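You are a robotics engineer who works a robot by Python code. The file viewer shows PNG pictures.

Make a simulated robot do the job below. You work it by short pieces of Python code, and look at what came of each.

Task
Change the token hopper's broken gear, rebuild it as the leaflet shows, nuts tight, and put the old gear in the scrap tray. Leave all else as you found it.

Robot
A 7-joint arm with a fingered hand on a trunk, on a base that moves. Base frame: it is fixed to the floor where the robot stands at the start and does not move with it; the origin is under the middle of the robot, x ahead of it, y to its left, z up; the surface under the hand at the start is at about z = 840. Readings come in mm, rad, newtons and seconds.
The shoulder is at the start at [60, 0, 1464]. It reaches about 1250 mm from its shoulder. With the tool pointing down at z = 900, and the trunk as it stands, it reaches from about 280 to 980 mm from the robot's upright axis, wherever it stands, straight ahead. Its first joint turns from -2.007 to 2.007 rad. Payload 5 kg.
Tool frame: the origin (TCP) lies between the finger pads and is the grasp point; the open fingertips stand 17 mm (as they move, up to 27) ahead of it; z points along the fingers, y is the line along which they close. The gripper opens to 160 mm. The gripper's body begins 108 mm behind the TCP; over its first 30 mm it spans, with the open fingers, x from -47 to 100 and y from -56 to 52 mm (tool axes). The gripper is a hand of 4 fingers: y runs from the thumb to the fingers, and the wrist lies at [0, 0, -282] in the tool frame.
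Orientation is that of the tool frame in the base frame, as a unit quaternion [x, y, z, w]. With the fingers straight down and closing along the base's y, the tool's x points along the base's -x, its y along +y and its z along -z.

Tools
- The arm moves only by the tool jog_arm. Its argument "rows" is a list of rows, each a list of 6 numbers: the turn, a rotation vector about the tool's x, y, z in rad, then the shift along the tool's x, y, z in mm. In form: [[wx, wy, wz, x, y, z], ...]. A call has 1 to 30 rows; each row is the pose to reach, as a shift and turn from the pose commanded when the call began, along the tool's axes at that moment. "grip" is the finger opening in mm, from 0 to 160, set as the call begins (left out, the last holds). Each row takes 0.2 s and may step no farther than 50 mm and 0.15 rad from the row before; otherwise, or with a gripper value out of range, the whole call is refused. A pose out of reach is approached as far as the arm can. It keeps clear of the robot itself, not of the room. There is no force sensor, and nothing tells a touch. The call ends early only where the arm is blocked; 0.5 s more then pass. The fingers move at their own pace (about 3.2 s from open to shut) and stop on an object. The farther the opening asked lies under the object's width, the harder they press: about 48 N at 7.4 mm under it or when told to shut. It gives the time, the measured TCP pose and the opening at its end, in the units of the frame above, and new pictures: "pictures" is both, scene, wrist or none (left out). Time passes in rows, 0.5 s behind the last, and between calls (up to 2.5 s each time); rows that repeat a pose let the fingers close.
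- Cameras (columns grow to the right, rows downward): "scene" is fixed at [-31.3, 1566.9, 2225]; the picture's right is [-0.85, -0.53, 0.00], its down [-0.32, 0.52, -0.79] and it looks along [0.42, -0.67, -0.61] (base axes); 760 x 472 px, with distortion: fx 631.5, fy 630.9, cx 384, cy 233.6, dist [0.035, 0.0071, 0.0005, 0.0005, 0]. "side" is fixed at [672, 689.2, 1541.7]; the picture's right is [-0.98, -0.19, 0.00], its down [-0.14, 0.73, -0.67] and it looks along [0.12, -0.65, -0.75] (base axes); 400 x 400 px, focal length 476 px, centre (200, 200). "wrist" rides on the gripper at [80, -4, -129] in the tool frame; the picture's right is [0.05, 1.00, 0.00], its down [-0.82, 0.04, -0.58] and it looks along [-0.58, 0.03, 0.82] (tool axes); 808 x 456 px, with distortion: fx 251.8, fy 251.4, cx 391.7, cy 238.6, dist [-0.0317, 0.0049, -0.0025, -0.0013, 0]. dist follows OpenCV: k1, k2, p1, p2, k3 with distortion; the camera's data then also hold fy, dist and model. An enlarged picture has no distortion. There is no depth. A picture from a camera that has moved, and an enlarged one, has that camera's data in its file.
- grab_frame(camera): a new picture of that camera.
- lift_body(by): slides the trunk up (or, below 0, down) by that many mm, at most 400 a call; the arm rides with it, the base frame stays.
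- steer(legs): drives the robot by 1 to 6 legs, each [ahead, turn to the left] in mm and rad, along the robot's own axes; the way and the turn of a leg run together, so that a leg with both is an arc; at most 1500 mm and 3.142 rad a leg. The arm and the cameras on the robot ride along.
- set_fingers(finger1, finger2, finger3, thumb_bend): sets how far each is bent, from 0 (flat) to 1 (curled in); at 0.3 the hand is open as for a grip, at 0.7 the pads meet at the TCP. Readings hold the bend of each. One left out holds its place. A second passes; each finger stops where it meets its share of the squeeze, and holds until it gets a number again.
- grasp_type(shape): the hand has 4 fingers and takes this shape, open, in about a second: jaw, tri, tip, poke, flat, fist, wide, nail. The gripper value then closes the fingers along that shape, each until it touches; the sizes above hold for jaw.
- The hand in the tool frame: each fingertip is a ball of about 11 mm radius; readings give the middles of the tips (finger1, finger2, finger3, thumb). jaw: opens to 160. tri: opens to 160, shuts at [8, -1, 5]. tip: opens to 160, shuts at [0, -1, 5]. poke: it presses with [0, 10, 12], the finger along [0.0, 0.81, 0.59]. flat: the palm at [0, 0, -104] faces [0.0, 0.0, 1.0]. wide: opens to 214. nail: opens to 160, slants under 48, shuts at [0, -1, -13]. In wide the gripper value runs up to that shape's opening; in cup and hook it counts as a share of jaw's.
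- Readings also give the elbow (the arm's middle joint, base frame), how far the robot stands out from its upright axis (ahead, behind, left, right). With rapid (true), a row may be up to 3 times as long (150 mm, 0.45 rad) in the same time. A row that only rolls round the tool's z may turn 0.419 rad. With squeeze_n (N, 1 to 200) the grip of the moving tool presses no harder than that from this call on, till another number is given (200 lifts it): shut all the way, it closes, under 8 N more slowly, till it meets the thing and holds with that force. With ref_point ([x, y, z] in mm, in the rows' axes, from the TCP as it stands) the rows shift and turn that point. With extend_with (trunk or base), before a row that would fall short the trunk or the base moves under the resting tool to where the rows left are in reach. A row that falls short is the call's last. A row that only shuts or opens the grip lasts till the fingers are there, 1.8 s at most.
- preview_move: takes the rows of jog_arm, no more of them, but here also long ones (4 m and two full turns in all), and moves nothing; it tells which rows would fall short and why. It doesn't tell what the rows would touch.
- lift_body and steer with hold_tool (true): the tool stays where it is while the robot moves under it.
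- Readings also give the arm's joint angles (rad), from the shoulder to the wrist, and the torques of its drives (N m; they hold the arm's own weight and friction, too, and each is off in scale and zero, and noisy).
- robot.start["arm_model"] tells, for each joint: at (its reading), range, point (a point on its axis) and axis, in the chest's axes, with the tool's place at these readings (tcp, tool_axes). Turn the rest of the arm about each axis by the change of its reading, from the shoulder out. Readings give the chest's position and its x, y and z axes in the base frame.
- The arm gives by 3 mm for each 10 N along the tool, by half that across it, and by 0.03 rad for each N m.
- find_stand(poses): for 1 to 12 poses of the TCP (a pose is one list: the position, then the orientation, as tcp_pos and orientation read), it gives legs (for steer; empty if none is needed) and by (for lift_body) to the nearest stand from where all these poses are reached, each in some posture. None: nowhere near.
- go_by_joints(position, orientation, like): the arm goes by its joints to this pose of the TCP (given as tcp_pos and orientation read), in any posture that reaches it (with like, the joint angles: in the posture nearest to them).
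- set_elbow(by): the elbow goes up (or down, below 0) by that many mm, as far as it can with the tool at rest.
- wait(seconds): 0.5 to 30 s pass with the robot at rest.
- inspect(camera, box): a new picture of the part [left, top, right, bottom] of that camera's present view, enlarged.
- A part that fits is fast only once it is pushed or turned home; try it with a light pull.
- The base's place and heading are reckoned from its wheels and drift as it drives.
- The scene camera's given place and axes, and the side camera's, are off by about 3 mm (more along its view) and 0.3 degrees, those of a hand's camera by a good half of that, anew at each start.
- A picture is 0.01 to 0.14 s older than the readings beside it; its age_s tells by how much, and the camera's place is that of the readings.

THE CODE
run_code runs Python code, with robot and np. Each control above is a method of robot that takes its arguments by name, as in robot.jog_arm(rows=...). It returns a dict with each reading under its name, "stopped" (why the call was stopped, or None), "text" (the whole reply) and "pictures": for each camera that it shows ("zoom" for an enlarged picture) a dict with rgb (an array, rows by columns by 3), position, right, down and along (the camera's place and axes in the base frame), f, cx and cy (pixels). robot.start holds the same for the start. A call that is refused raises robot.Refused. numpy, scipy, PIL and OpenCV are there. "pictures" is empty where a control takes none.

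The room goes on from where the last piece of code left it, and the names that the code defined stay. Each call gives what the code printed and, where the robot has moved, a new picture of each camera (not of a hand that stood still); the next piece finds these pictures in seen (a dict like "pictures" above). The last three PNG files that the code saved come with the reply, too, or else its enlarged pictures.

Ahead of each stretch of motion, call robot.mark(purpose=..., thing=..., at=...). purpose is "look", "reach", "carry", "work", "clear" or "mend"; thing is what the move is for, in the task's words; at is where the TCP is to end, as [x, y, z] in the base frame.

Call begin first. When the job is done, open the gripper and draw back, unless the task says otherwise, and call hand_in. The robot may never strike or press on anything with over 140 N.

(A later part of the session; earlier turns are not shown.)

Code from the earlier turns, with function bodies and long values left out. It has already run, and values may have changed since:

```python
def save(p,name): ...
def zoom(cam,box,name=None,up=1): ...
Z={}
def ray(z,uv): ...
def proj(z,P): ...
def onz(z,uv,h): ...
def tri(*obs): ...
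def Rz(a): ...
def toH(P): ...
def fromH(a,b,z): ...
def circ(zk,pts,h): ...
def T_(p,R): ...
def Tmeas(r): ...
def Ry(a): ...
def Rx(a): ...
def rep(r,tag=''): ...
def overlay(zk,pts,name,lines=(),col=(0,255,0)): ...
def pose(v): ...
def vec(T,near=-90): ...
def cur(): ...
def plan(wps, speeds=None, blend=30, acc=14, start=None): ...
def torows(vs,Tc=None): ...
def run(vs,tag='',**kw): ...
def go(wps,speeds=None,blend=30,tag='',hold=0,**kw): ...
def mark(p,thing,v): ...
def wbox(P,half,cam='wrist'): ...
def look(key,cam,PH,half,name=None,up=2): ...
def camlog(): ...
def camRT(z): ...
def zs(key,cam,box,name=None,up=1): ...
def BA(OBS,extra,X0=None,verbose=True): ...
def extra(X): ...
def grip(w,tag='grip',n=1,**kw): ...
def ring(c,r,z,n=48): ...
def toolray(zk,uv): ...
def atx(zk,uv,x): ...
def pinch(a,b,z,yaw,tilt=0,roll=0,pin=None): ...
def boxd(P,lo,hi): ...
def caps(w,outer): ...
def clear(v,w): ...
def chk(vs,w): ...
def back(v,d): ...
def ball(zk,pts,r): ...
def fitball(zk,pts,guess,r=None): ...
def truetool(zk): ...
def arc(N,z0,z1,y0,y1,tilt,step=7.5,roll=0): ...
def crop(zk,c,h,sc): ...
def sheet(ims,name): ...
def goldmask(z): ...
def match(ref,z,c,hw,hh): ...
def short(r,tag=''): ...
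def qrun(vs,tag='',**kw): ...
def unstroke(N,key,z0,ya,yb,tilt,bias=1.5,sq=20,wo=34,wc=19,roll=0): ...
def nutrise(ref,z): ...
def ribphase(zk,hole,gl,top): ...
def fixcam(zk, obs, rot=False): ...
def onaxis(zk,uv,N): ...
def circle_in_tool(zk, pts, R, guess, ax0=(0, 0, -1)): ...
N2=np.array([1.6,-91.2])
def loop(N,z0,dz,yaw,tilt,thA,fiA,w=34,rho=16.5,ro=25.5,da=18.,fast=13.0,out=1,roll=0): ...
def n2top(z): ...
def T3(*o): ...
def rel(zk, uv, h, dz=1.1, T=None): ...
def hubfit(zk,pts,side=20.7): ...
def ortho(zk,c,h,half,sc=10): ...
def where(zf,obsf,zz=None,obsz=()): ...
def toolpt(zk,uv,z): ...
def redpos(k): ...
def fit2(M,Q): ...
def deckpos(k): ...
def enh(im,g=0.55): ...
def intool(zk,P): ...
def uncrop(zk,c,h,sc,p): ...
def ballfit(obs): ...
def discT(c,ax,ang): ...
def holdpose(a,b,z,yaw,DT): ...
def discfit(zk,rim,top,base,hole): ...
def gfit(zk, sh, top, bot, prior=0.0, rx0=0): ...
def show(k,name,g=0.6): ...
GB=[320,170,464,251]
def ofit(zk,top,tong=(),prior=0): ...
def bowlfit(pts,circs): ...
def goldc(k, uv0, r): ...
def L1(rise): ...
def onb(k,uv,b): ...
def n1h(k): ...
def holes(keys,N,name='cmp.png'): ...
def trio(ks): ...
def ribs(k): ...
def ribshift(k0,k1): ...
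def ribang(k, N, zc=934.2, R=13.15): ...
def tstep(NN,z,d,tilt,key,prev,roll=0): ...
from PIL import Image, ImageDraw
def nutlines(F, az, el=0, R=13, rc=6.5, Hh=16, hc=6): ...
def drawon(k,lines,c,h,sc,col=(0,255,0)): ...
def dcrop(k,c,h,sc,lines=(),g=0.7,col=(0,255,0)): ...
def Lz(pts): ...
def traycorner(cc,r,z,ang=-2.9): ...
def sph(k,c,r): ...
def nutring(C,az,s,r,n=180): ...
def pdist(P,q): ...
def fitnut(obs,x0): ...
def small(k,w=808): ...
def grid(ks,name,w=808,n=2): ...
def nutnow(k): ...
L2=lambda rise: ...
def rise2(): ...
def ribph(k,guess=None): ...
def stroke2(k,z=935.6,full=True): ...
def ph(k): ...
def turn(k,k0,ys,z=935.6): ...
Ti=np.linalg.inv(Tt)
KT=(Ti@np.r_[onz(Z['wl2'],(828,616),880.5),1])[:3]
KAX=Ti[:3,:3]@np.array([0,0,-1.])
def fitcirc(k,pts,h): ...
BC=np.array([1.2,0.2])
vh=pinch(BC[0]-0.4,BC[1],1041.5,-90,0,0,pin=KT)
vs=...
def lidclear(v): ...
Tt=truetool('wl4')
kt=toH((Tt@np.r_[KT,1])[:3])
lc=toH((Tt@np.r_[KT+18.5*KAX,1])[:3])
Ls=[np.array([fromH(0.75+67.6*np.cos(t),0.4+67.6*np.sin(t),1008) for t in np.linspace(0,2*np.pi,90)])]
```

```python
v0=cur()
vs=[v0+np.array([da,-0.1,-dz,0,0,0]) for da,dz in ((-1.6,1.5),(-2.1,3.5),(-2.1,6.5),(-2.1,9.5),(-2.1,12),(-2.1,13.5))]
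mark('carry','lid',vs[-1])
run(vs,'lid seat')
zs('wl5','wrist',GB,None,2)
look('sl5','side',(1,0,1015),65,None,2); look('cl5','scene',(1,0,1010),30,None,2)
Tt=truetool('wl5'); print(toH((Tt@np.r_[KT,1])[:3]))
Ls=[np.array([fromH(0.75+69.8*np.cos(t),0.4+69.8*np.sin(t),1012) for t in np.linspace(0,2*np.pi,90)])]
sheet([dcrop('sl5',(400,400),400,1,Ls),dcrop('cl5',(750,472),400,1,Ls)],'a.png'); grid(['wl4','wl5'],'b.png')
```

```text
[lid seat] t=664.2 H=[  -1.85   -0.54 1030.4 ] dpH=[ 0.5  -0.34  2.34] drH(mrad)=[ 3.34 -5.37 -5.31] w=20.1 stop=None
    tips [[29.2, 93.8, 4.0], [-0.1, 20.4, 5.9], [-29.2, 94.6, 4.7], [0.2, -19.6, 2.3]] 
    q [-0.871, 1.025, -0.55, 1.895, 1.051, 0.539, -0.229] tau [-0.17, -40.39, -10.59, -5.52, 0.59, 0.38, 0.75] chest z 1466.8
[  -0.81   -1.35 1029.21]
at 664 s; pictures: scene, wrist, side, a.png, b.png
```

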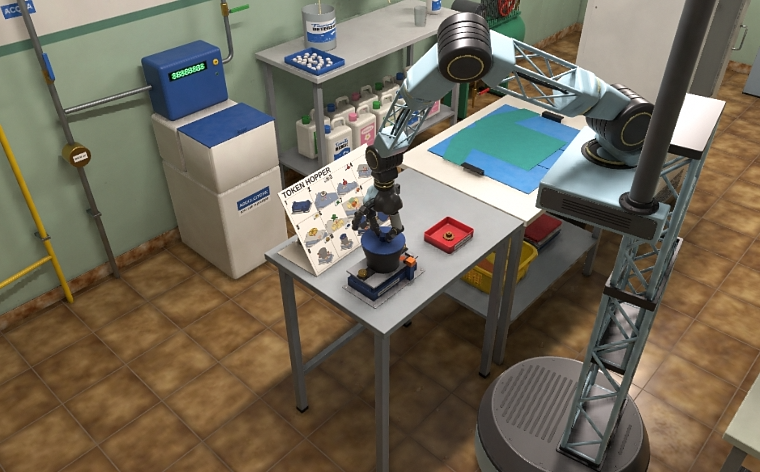

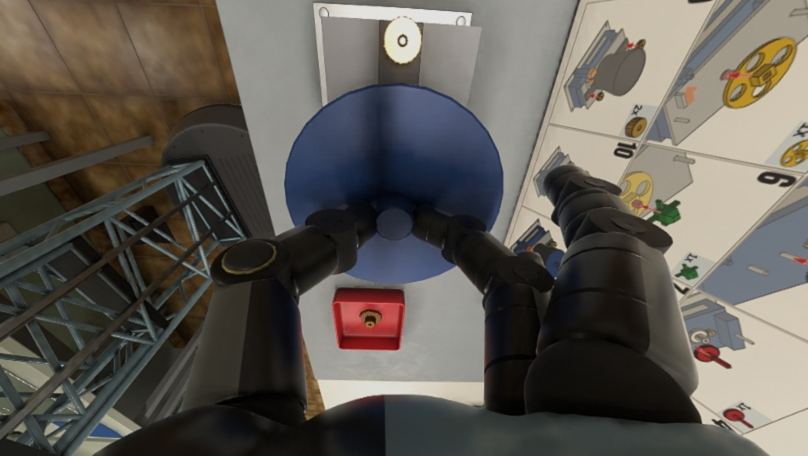

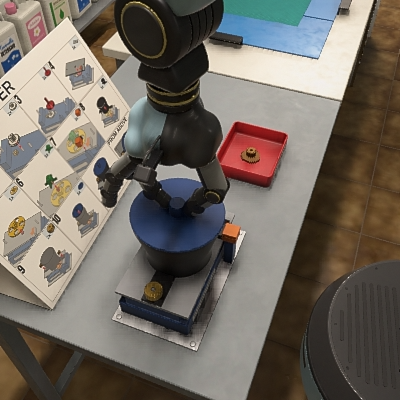

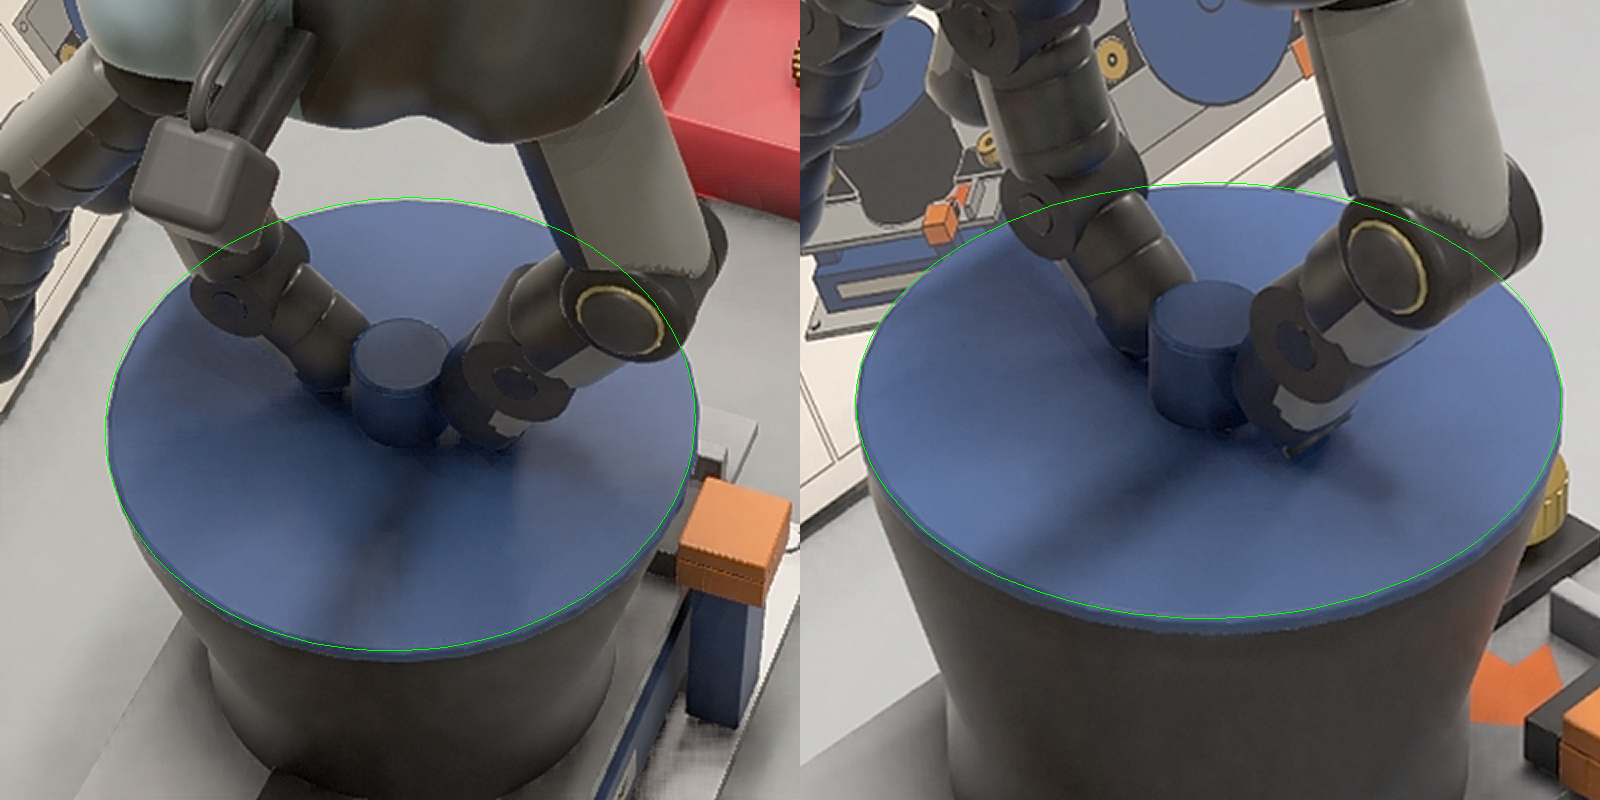

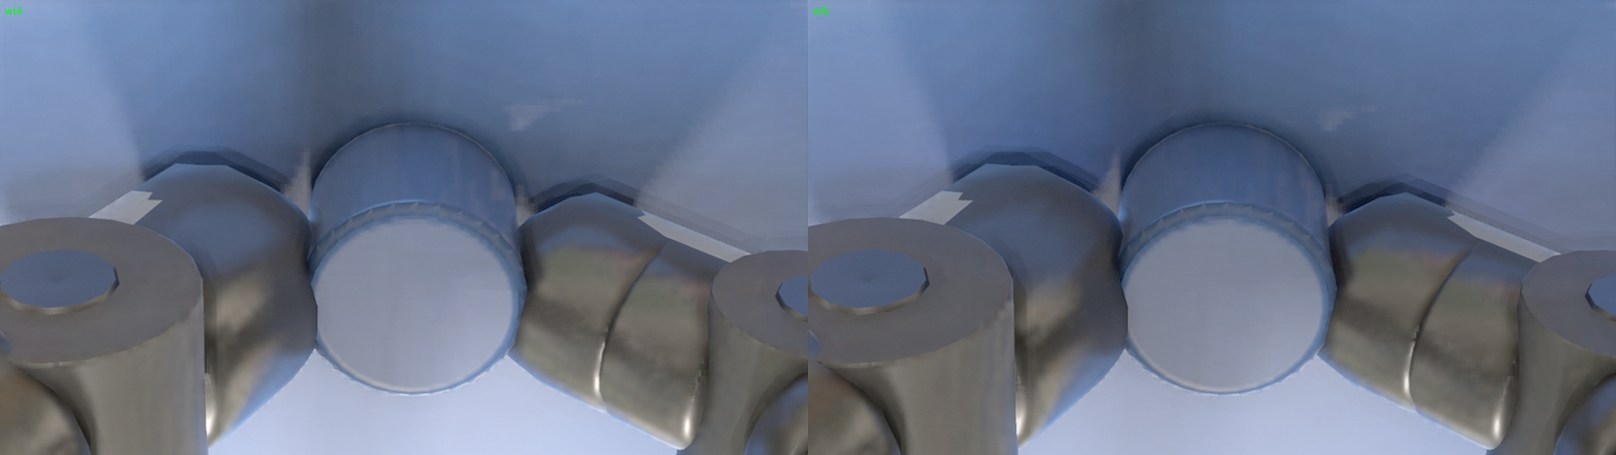

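```python
v0=cur()
va=v0+np.array([0.5,0,1.5,0,0,0]); vb=v0+np.array([1,0,7,0,0,0])
ve=np.array([-120,-110,1170,-90,0,0])
rest=plan([np.array([-3,-3,1075,-90,0,0]),ve],[24,36],25,start=vb)
vs=[va,vb]+list(rest); chk(vs[2:],70); print(np.round(vs,1))
print(robot.preview_move(rows=torows(vs))['text'][:80])
mark('clear','lid',ve)
run(vs,'clear',grip=70,squeeze_n=48)
look('cF','scene',(0,-60,930),62,None,2); show('cF','a.png')
look('sF','side',(0,-40,940),105,None,2); show('sF','b.png')
zs('wF','wrist',[200,0,700,282],None,2); show('wF','c.png')
```

```text
9 rows; clearance bowl,deck,orange,rib,leaflet,table,boxes [ 20.9 108.5  98.9 125.  137.  176.9 130.9] [0 0 0 0 0 0 0]
[[  -1.8   -0.2 1029.6  -90.     0.     0. ]
 [  -1.3   -0.2 1035.1  -90.     0.     0. ]
 [  -1.8   -0.9 1044.9  -90.     0.     0. ]
 [  -3.9   -3.5 1066.   -90.     0.     0. ]
 [ -18.4  -17.1 1087.5  -90.     0.     0. ]
 [ -39.7  -36.6 1104.8  -90.     0.     0. ]
 [ -61.   -56.  1122.1  -90.     0.     0. ]
 [ -82.3  -75.5 1139.4  -90.     0.     0. ]
 [-102.2  -93.7 1155.5  -90.     0.     0. ]
 [-115.  -105.4 1165.9  -90.     0.     0. ]
 [-120.  -110.  1170.   -90.     0.     0. ]]
every row is in reach
fingertips at the last pose, as now bent (base frame): [[7
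[clear] t=666.9 H=[-119.38 -108.61 1170.  ] dpH=[0.62 1.39 0.  ] drH(mrad)=[-2.82 -0.26 -5.31] w=69.5 stop=None
    tips [[30.2, 124.0, -14.7], [-0.6, 45.3, 6.2], [-30.3, 125.4, -14.6], [-0.7, -46.7, 3.7]] 
    q [-0.995, 0.632, -0.695, 2.34, 0.958, 0.48, -0.311] tau [0.94, -27.95, -9.42, -6.17, 0.39, -0.14, 0.8] chest z 1466.5
at 667 s; pictures: scene, wrist, side, a.png, b.png, c.png
```

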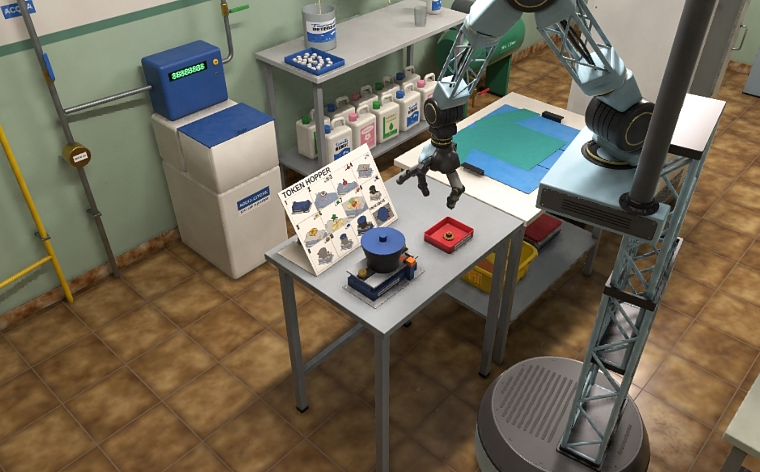

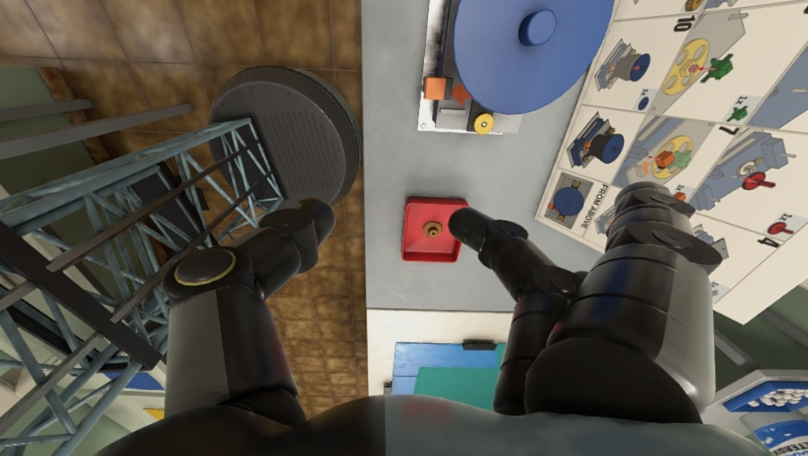

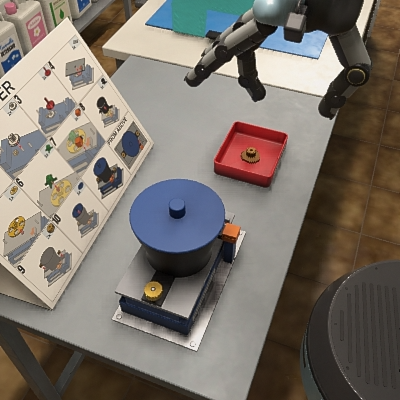

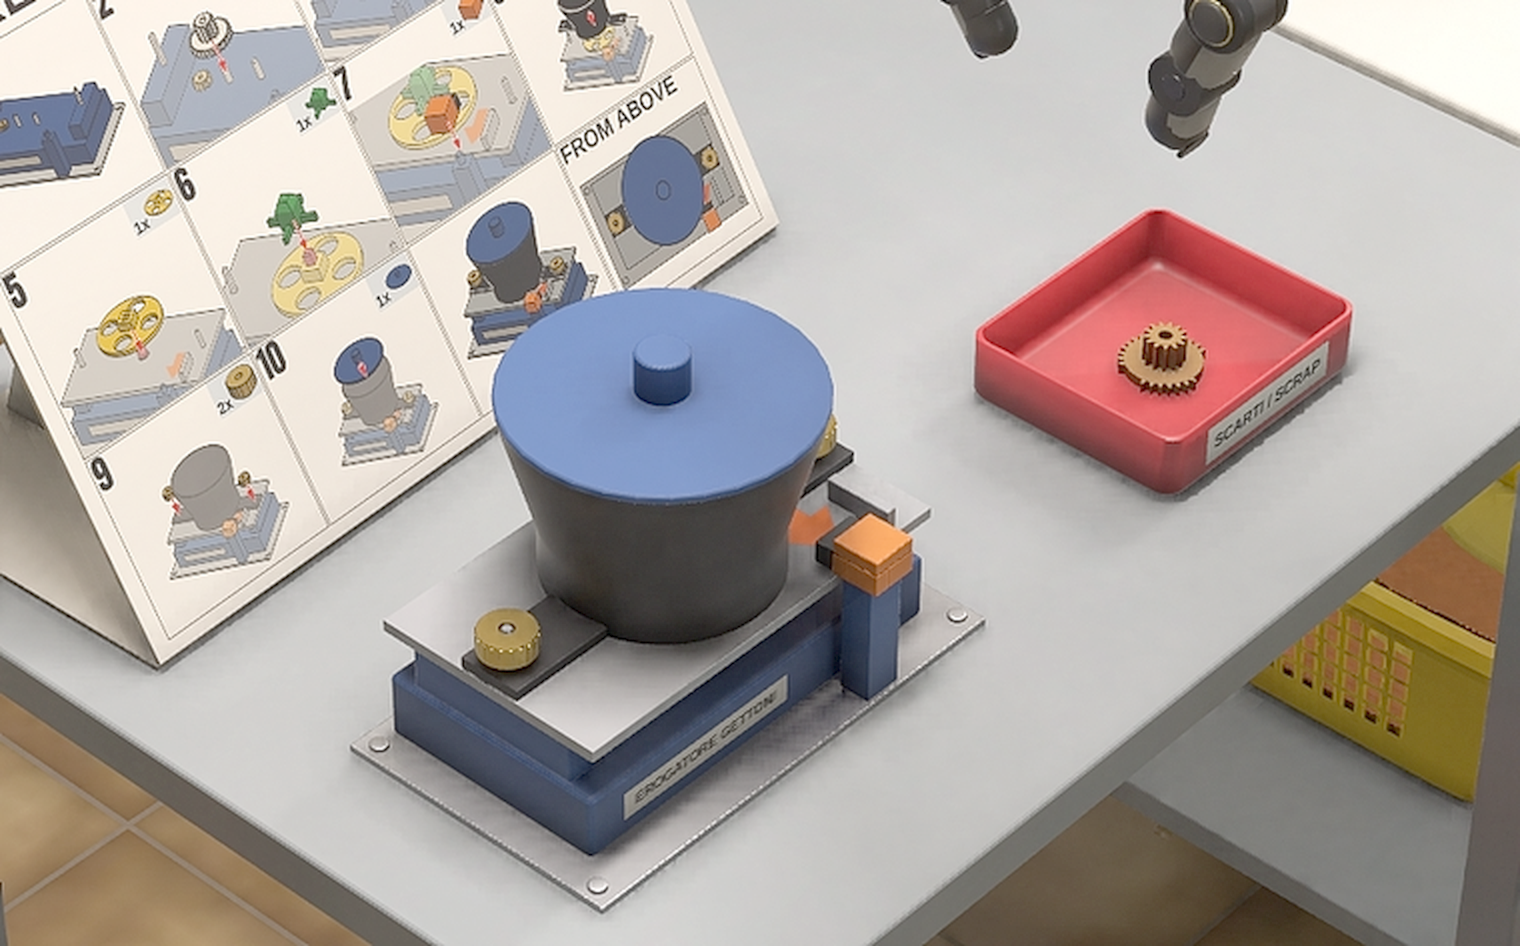

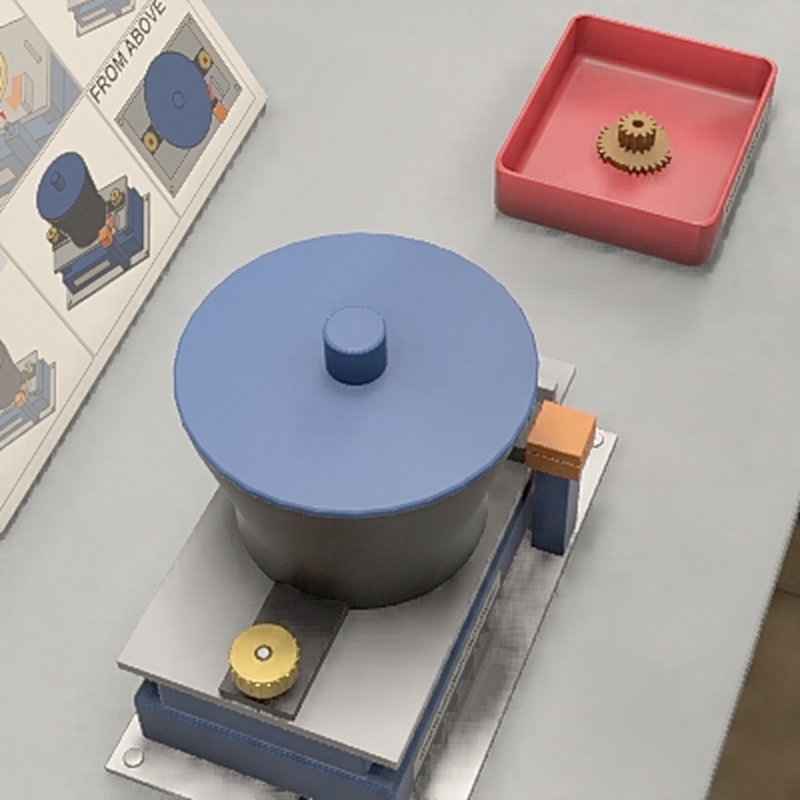

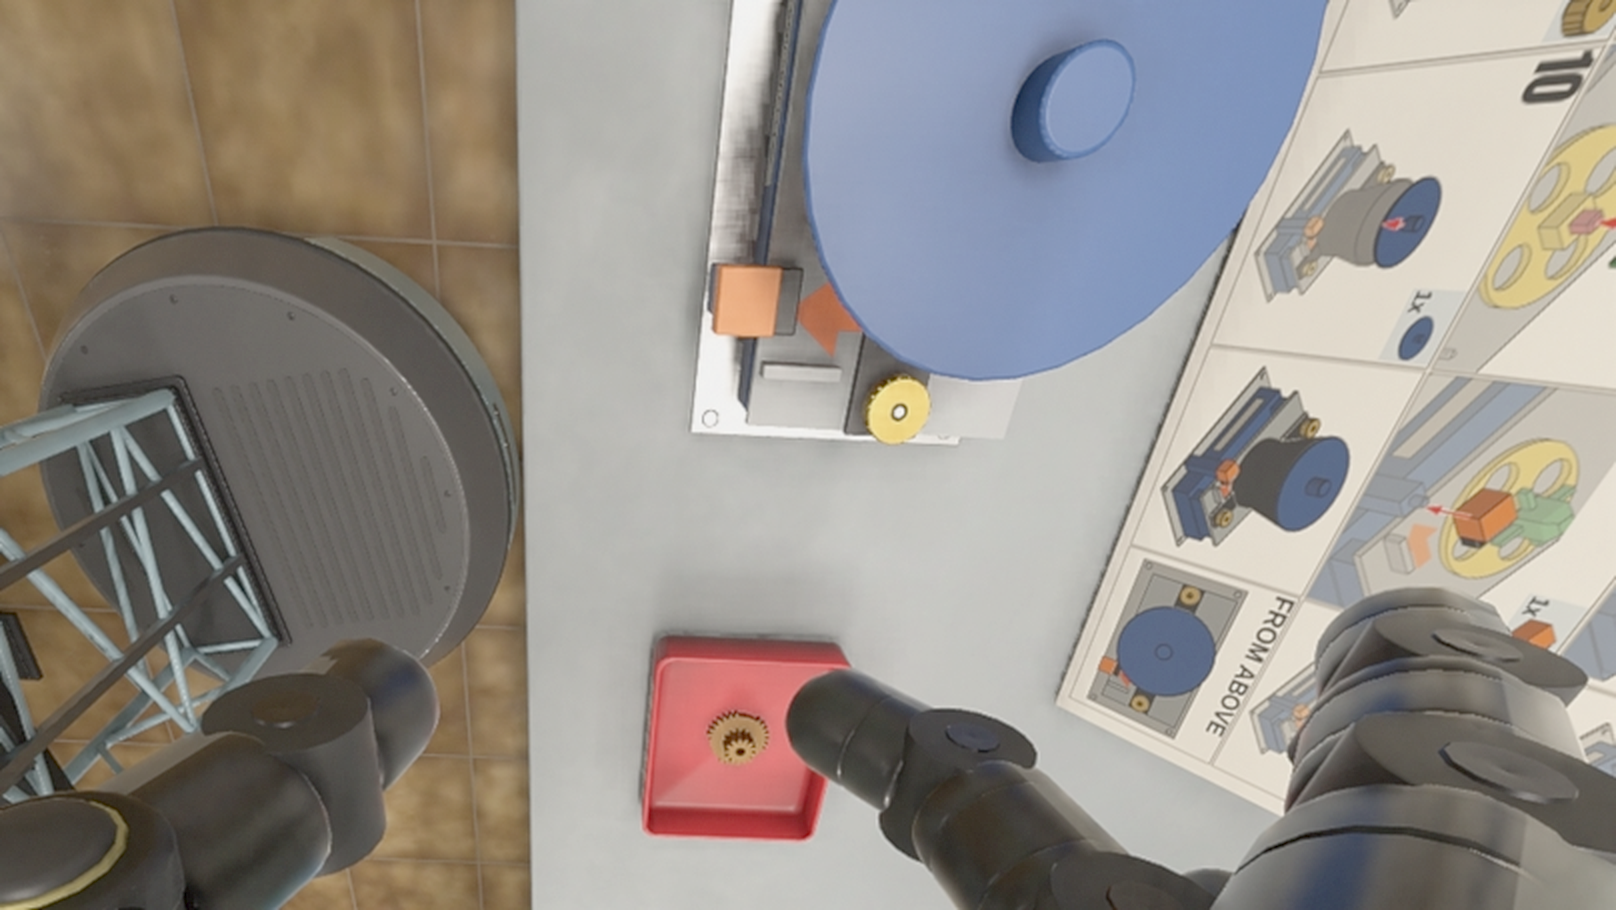

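```python
ims=[]
for cam in ('side','scene'):
    a=np.asarray(robot.start['pictures'][cam]['rgb']) if cam in robot.start['pictures'] else None
    b=np.asarray(robot.grab_frame(camera=cam)['pictures'][cam]['rgb'])
    if a is None: print('no start picture',cam); continue
    sc=2 if cam=='side' else 1
    sheet([Image.fromarray(x.astype('uint8')).resize((x.shape[1]*sc,x.shape[0]*sc),Image.LANCZOS) for x in (a,b)],'a.png' if cam=='side' else 'b.png')
print('nut2 height vs start',round(rise2(),2))
look('cG','scene',(1,0,1000),30,None,2)
Ls=[np.array([fromH(0.75+69.8*np.cos(t),0.4+69.8*np.sin(t),1012) for t in np.linspace(0,2*np.pi,90)])]
dcrop('cG',(760,440),420,1,Ls).save('c.png')
```

```text
nut2 height vs start -2.67
at 667 s; pictures: a.png, b.png, c.png
```

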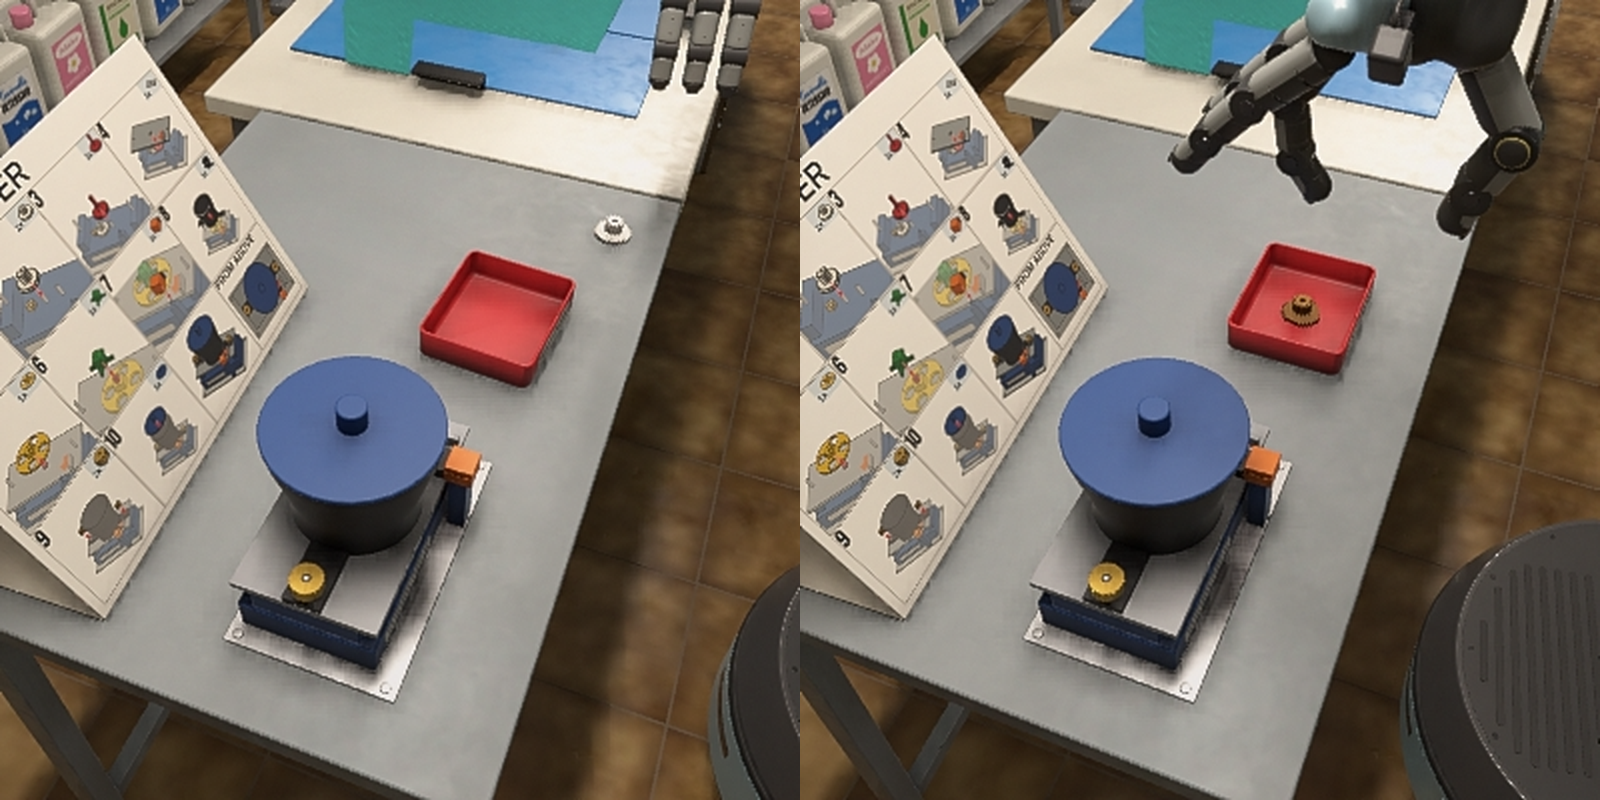

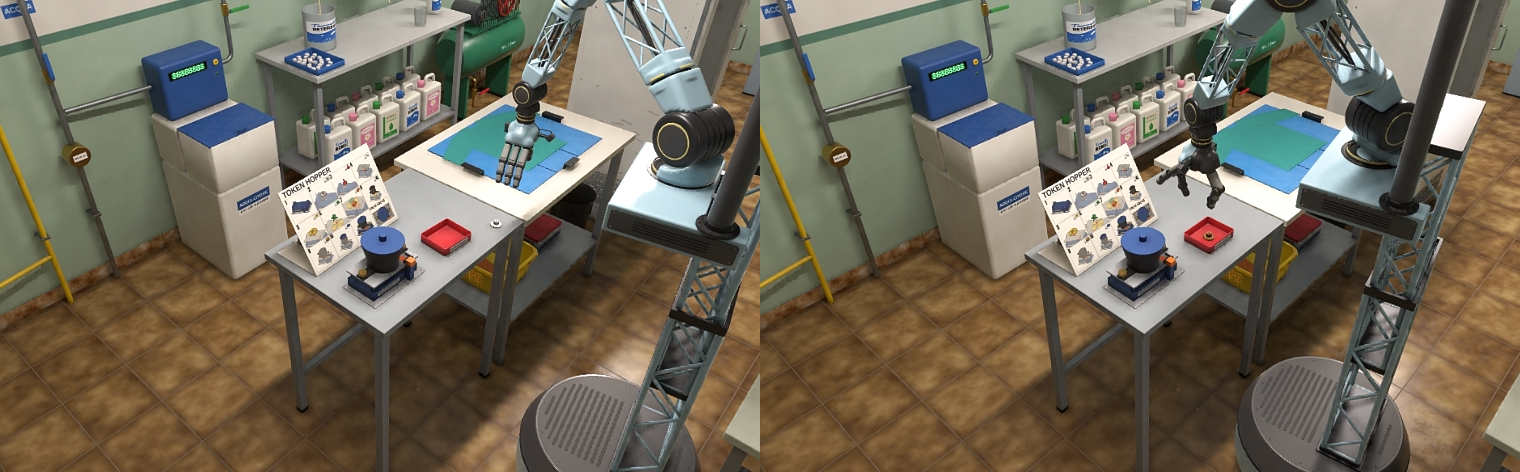

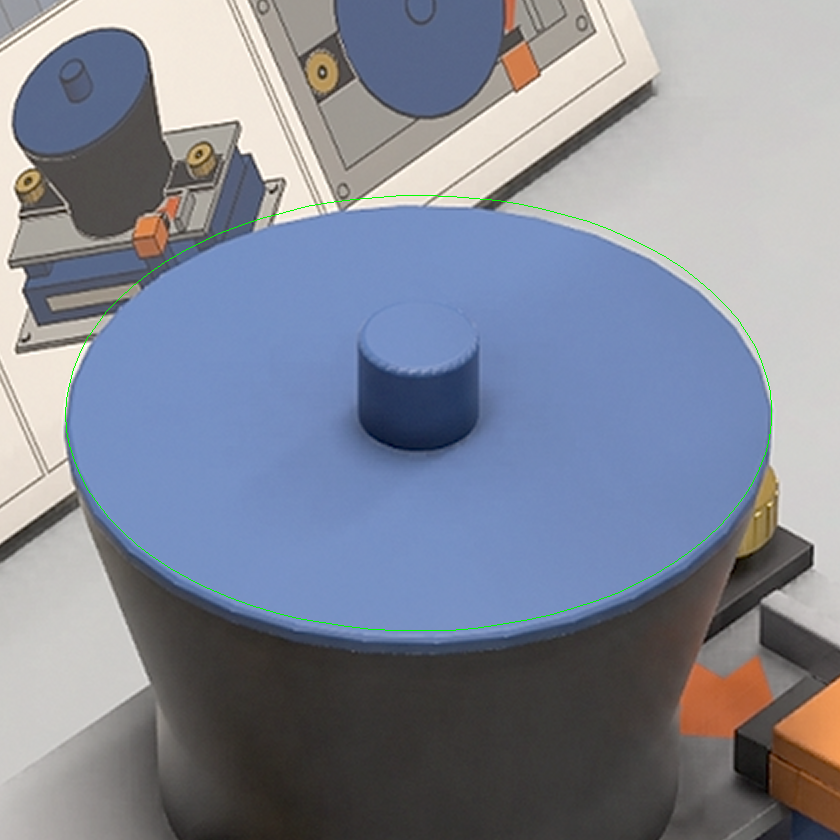

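```python
ks=list(Z.keys())[:25]
print([(k,Z[k].get('cam'),Z[k].get('st'),round(Z[k]['f'])) for k in ks])
Ls=[np.array([fromH(0.75+69.8*np.cos(t),0.4+69.8*np.sin(t),1010) for t in np.linspace(0,2*np.pi,90)])]
look('sG','side',(1,0,1000),70,None,2)
sheet([dcrop('sG',(400,400),400,1,Ls),dcrop('cG',(760,440),400,1,Ls)],'a.png')
ims=[dcrop(k,proj(k,fromH(N2[0]-6,N2[1]-11,932)),70*Z[k]['up'],400/(70*Z[k]['up'])) for k in ('s2a','s2b')]
sheet(ims,'b.png')
```

```text
[('sc_h', 'scene', None, 3314), ('si_h', 'side', None, 1002), ('w_all', 'wrist', 0, 437), ('sc_g', 'scene', None, 3775), ('si_g', 'side', None, 1269), ('sc_t', 'scene', None, 1195), ('sc_hand', 'scene', None, 3775), ('si_hand', 'side', None, 2116), ('w_full', 'wrist', 0, 238), ('si_full', 'side', None, 476), ('w1a', 'wrist', 1, 678), ('w1b', 'wrist', 1, 1417), ('w2', 'wrist', 2, 238), ('sc2', 'scene', None, 2982), ('si2', 'side', None, 1190), ('w2a', 'wrist', 2, 1139), ('w2b', 'wrist', 2, 946), ('w2c', 'wrist', 2, 931), ('w3', 'wrist', 105, 238), ('sc3', 'scene', 106, 3314), ('si3', 'side', 106, 1190), ('w4', 'wrist', 107, 238), ('sc4', 'scene', 107, 3728), ('si4', 'side', 107, 1904), ('w5', 'wrist', 110, 238)]
at 667 s; pictures: a.png, b.png
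```

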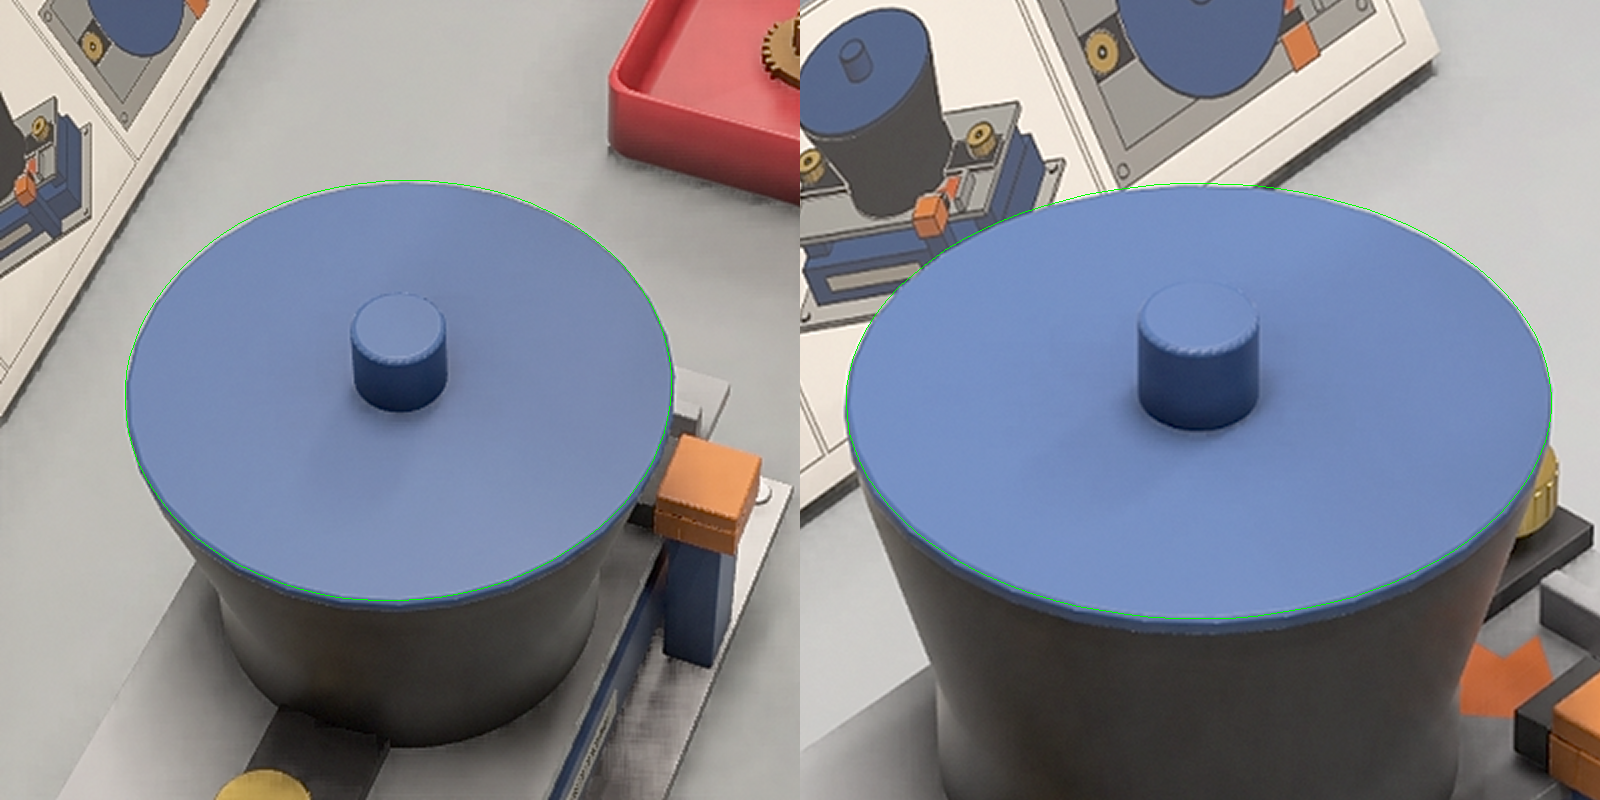

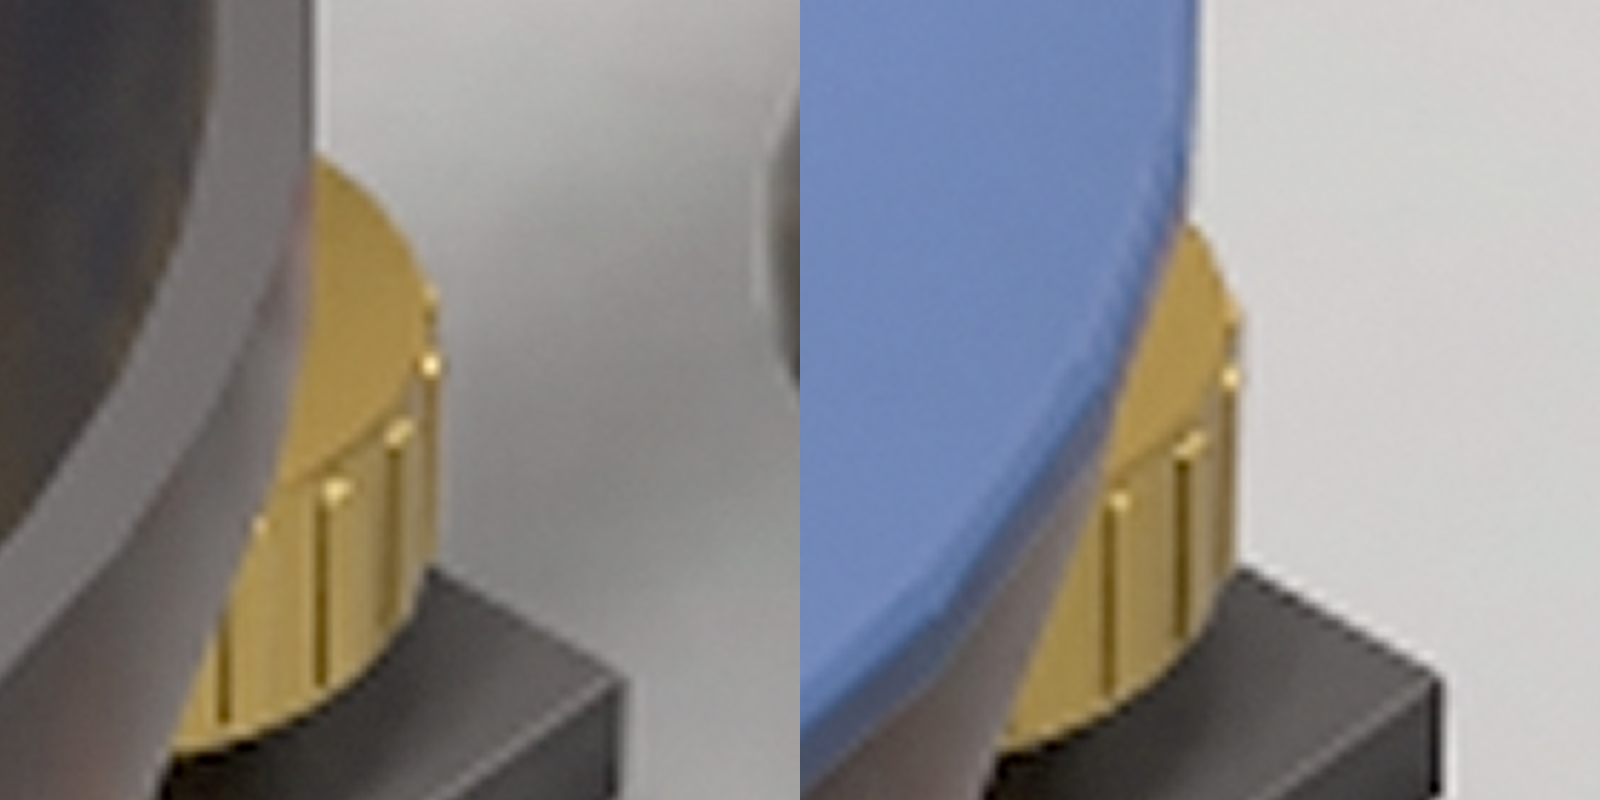

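```python
ims=[]
for k in ('si_h','sc_h'):
    c=proj(k,fromH(1,0,1000)); h=np.abs(proj(k,Ls[0])-c).max()*1.25
    ims.append(dcrop(k,c,h,400/h,Ls))
sheet([i.resize((800,800)) for i in ims],'a.png')
```

```text
at 667 s; pictures: a.png
```

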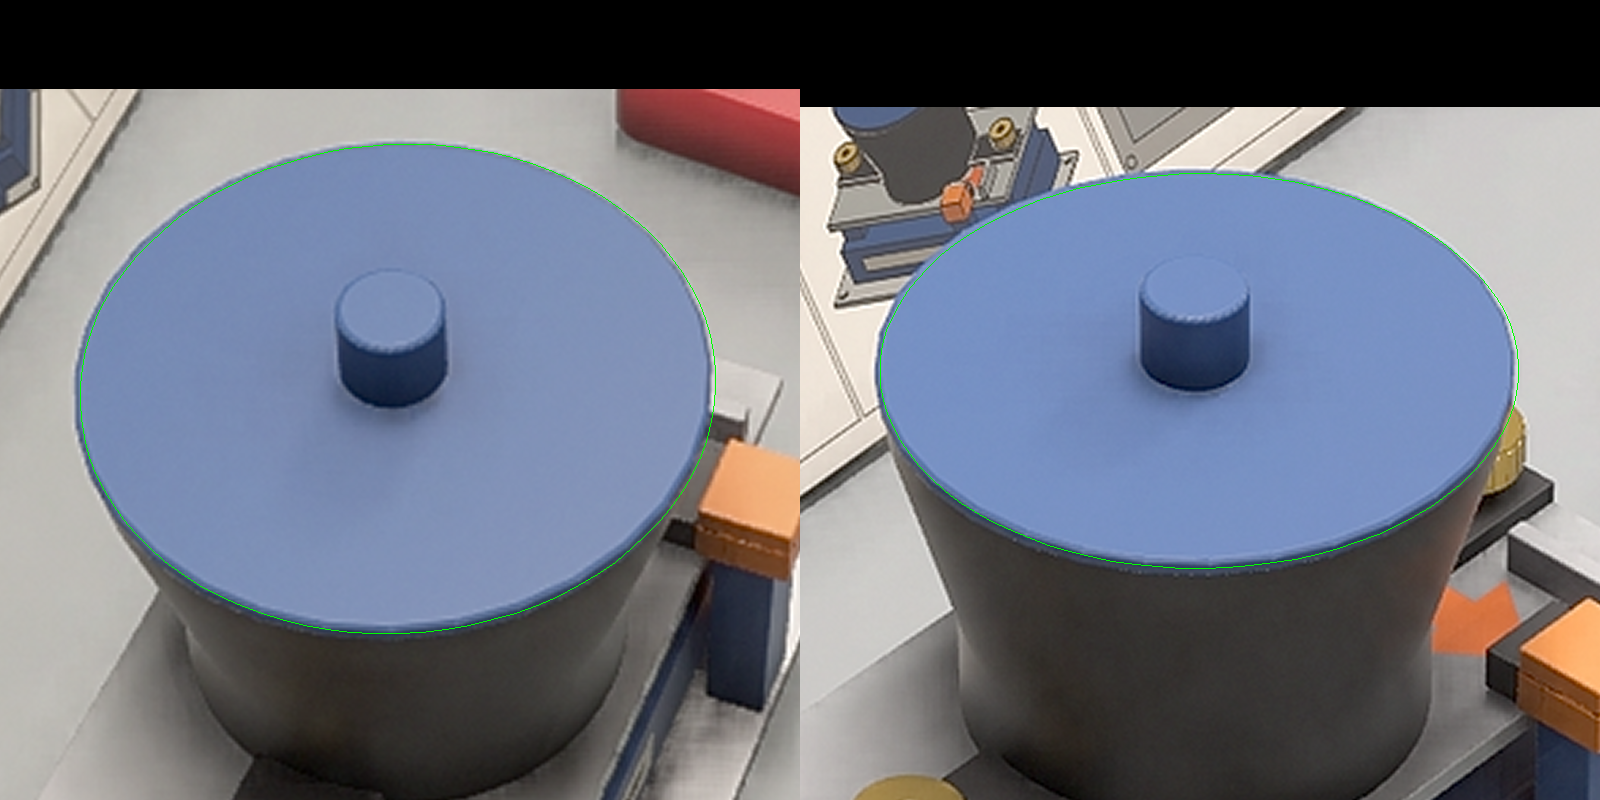

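Request:
hand_in()

```text
Handed in.
```

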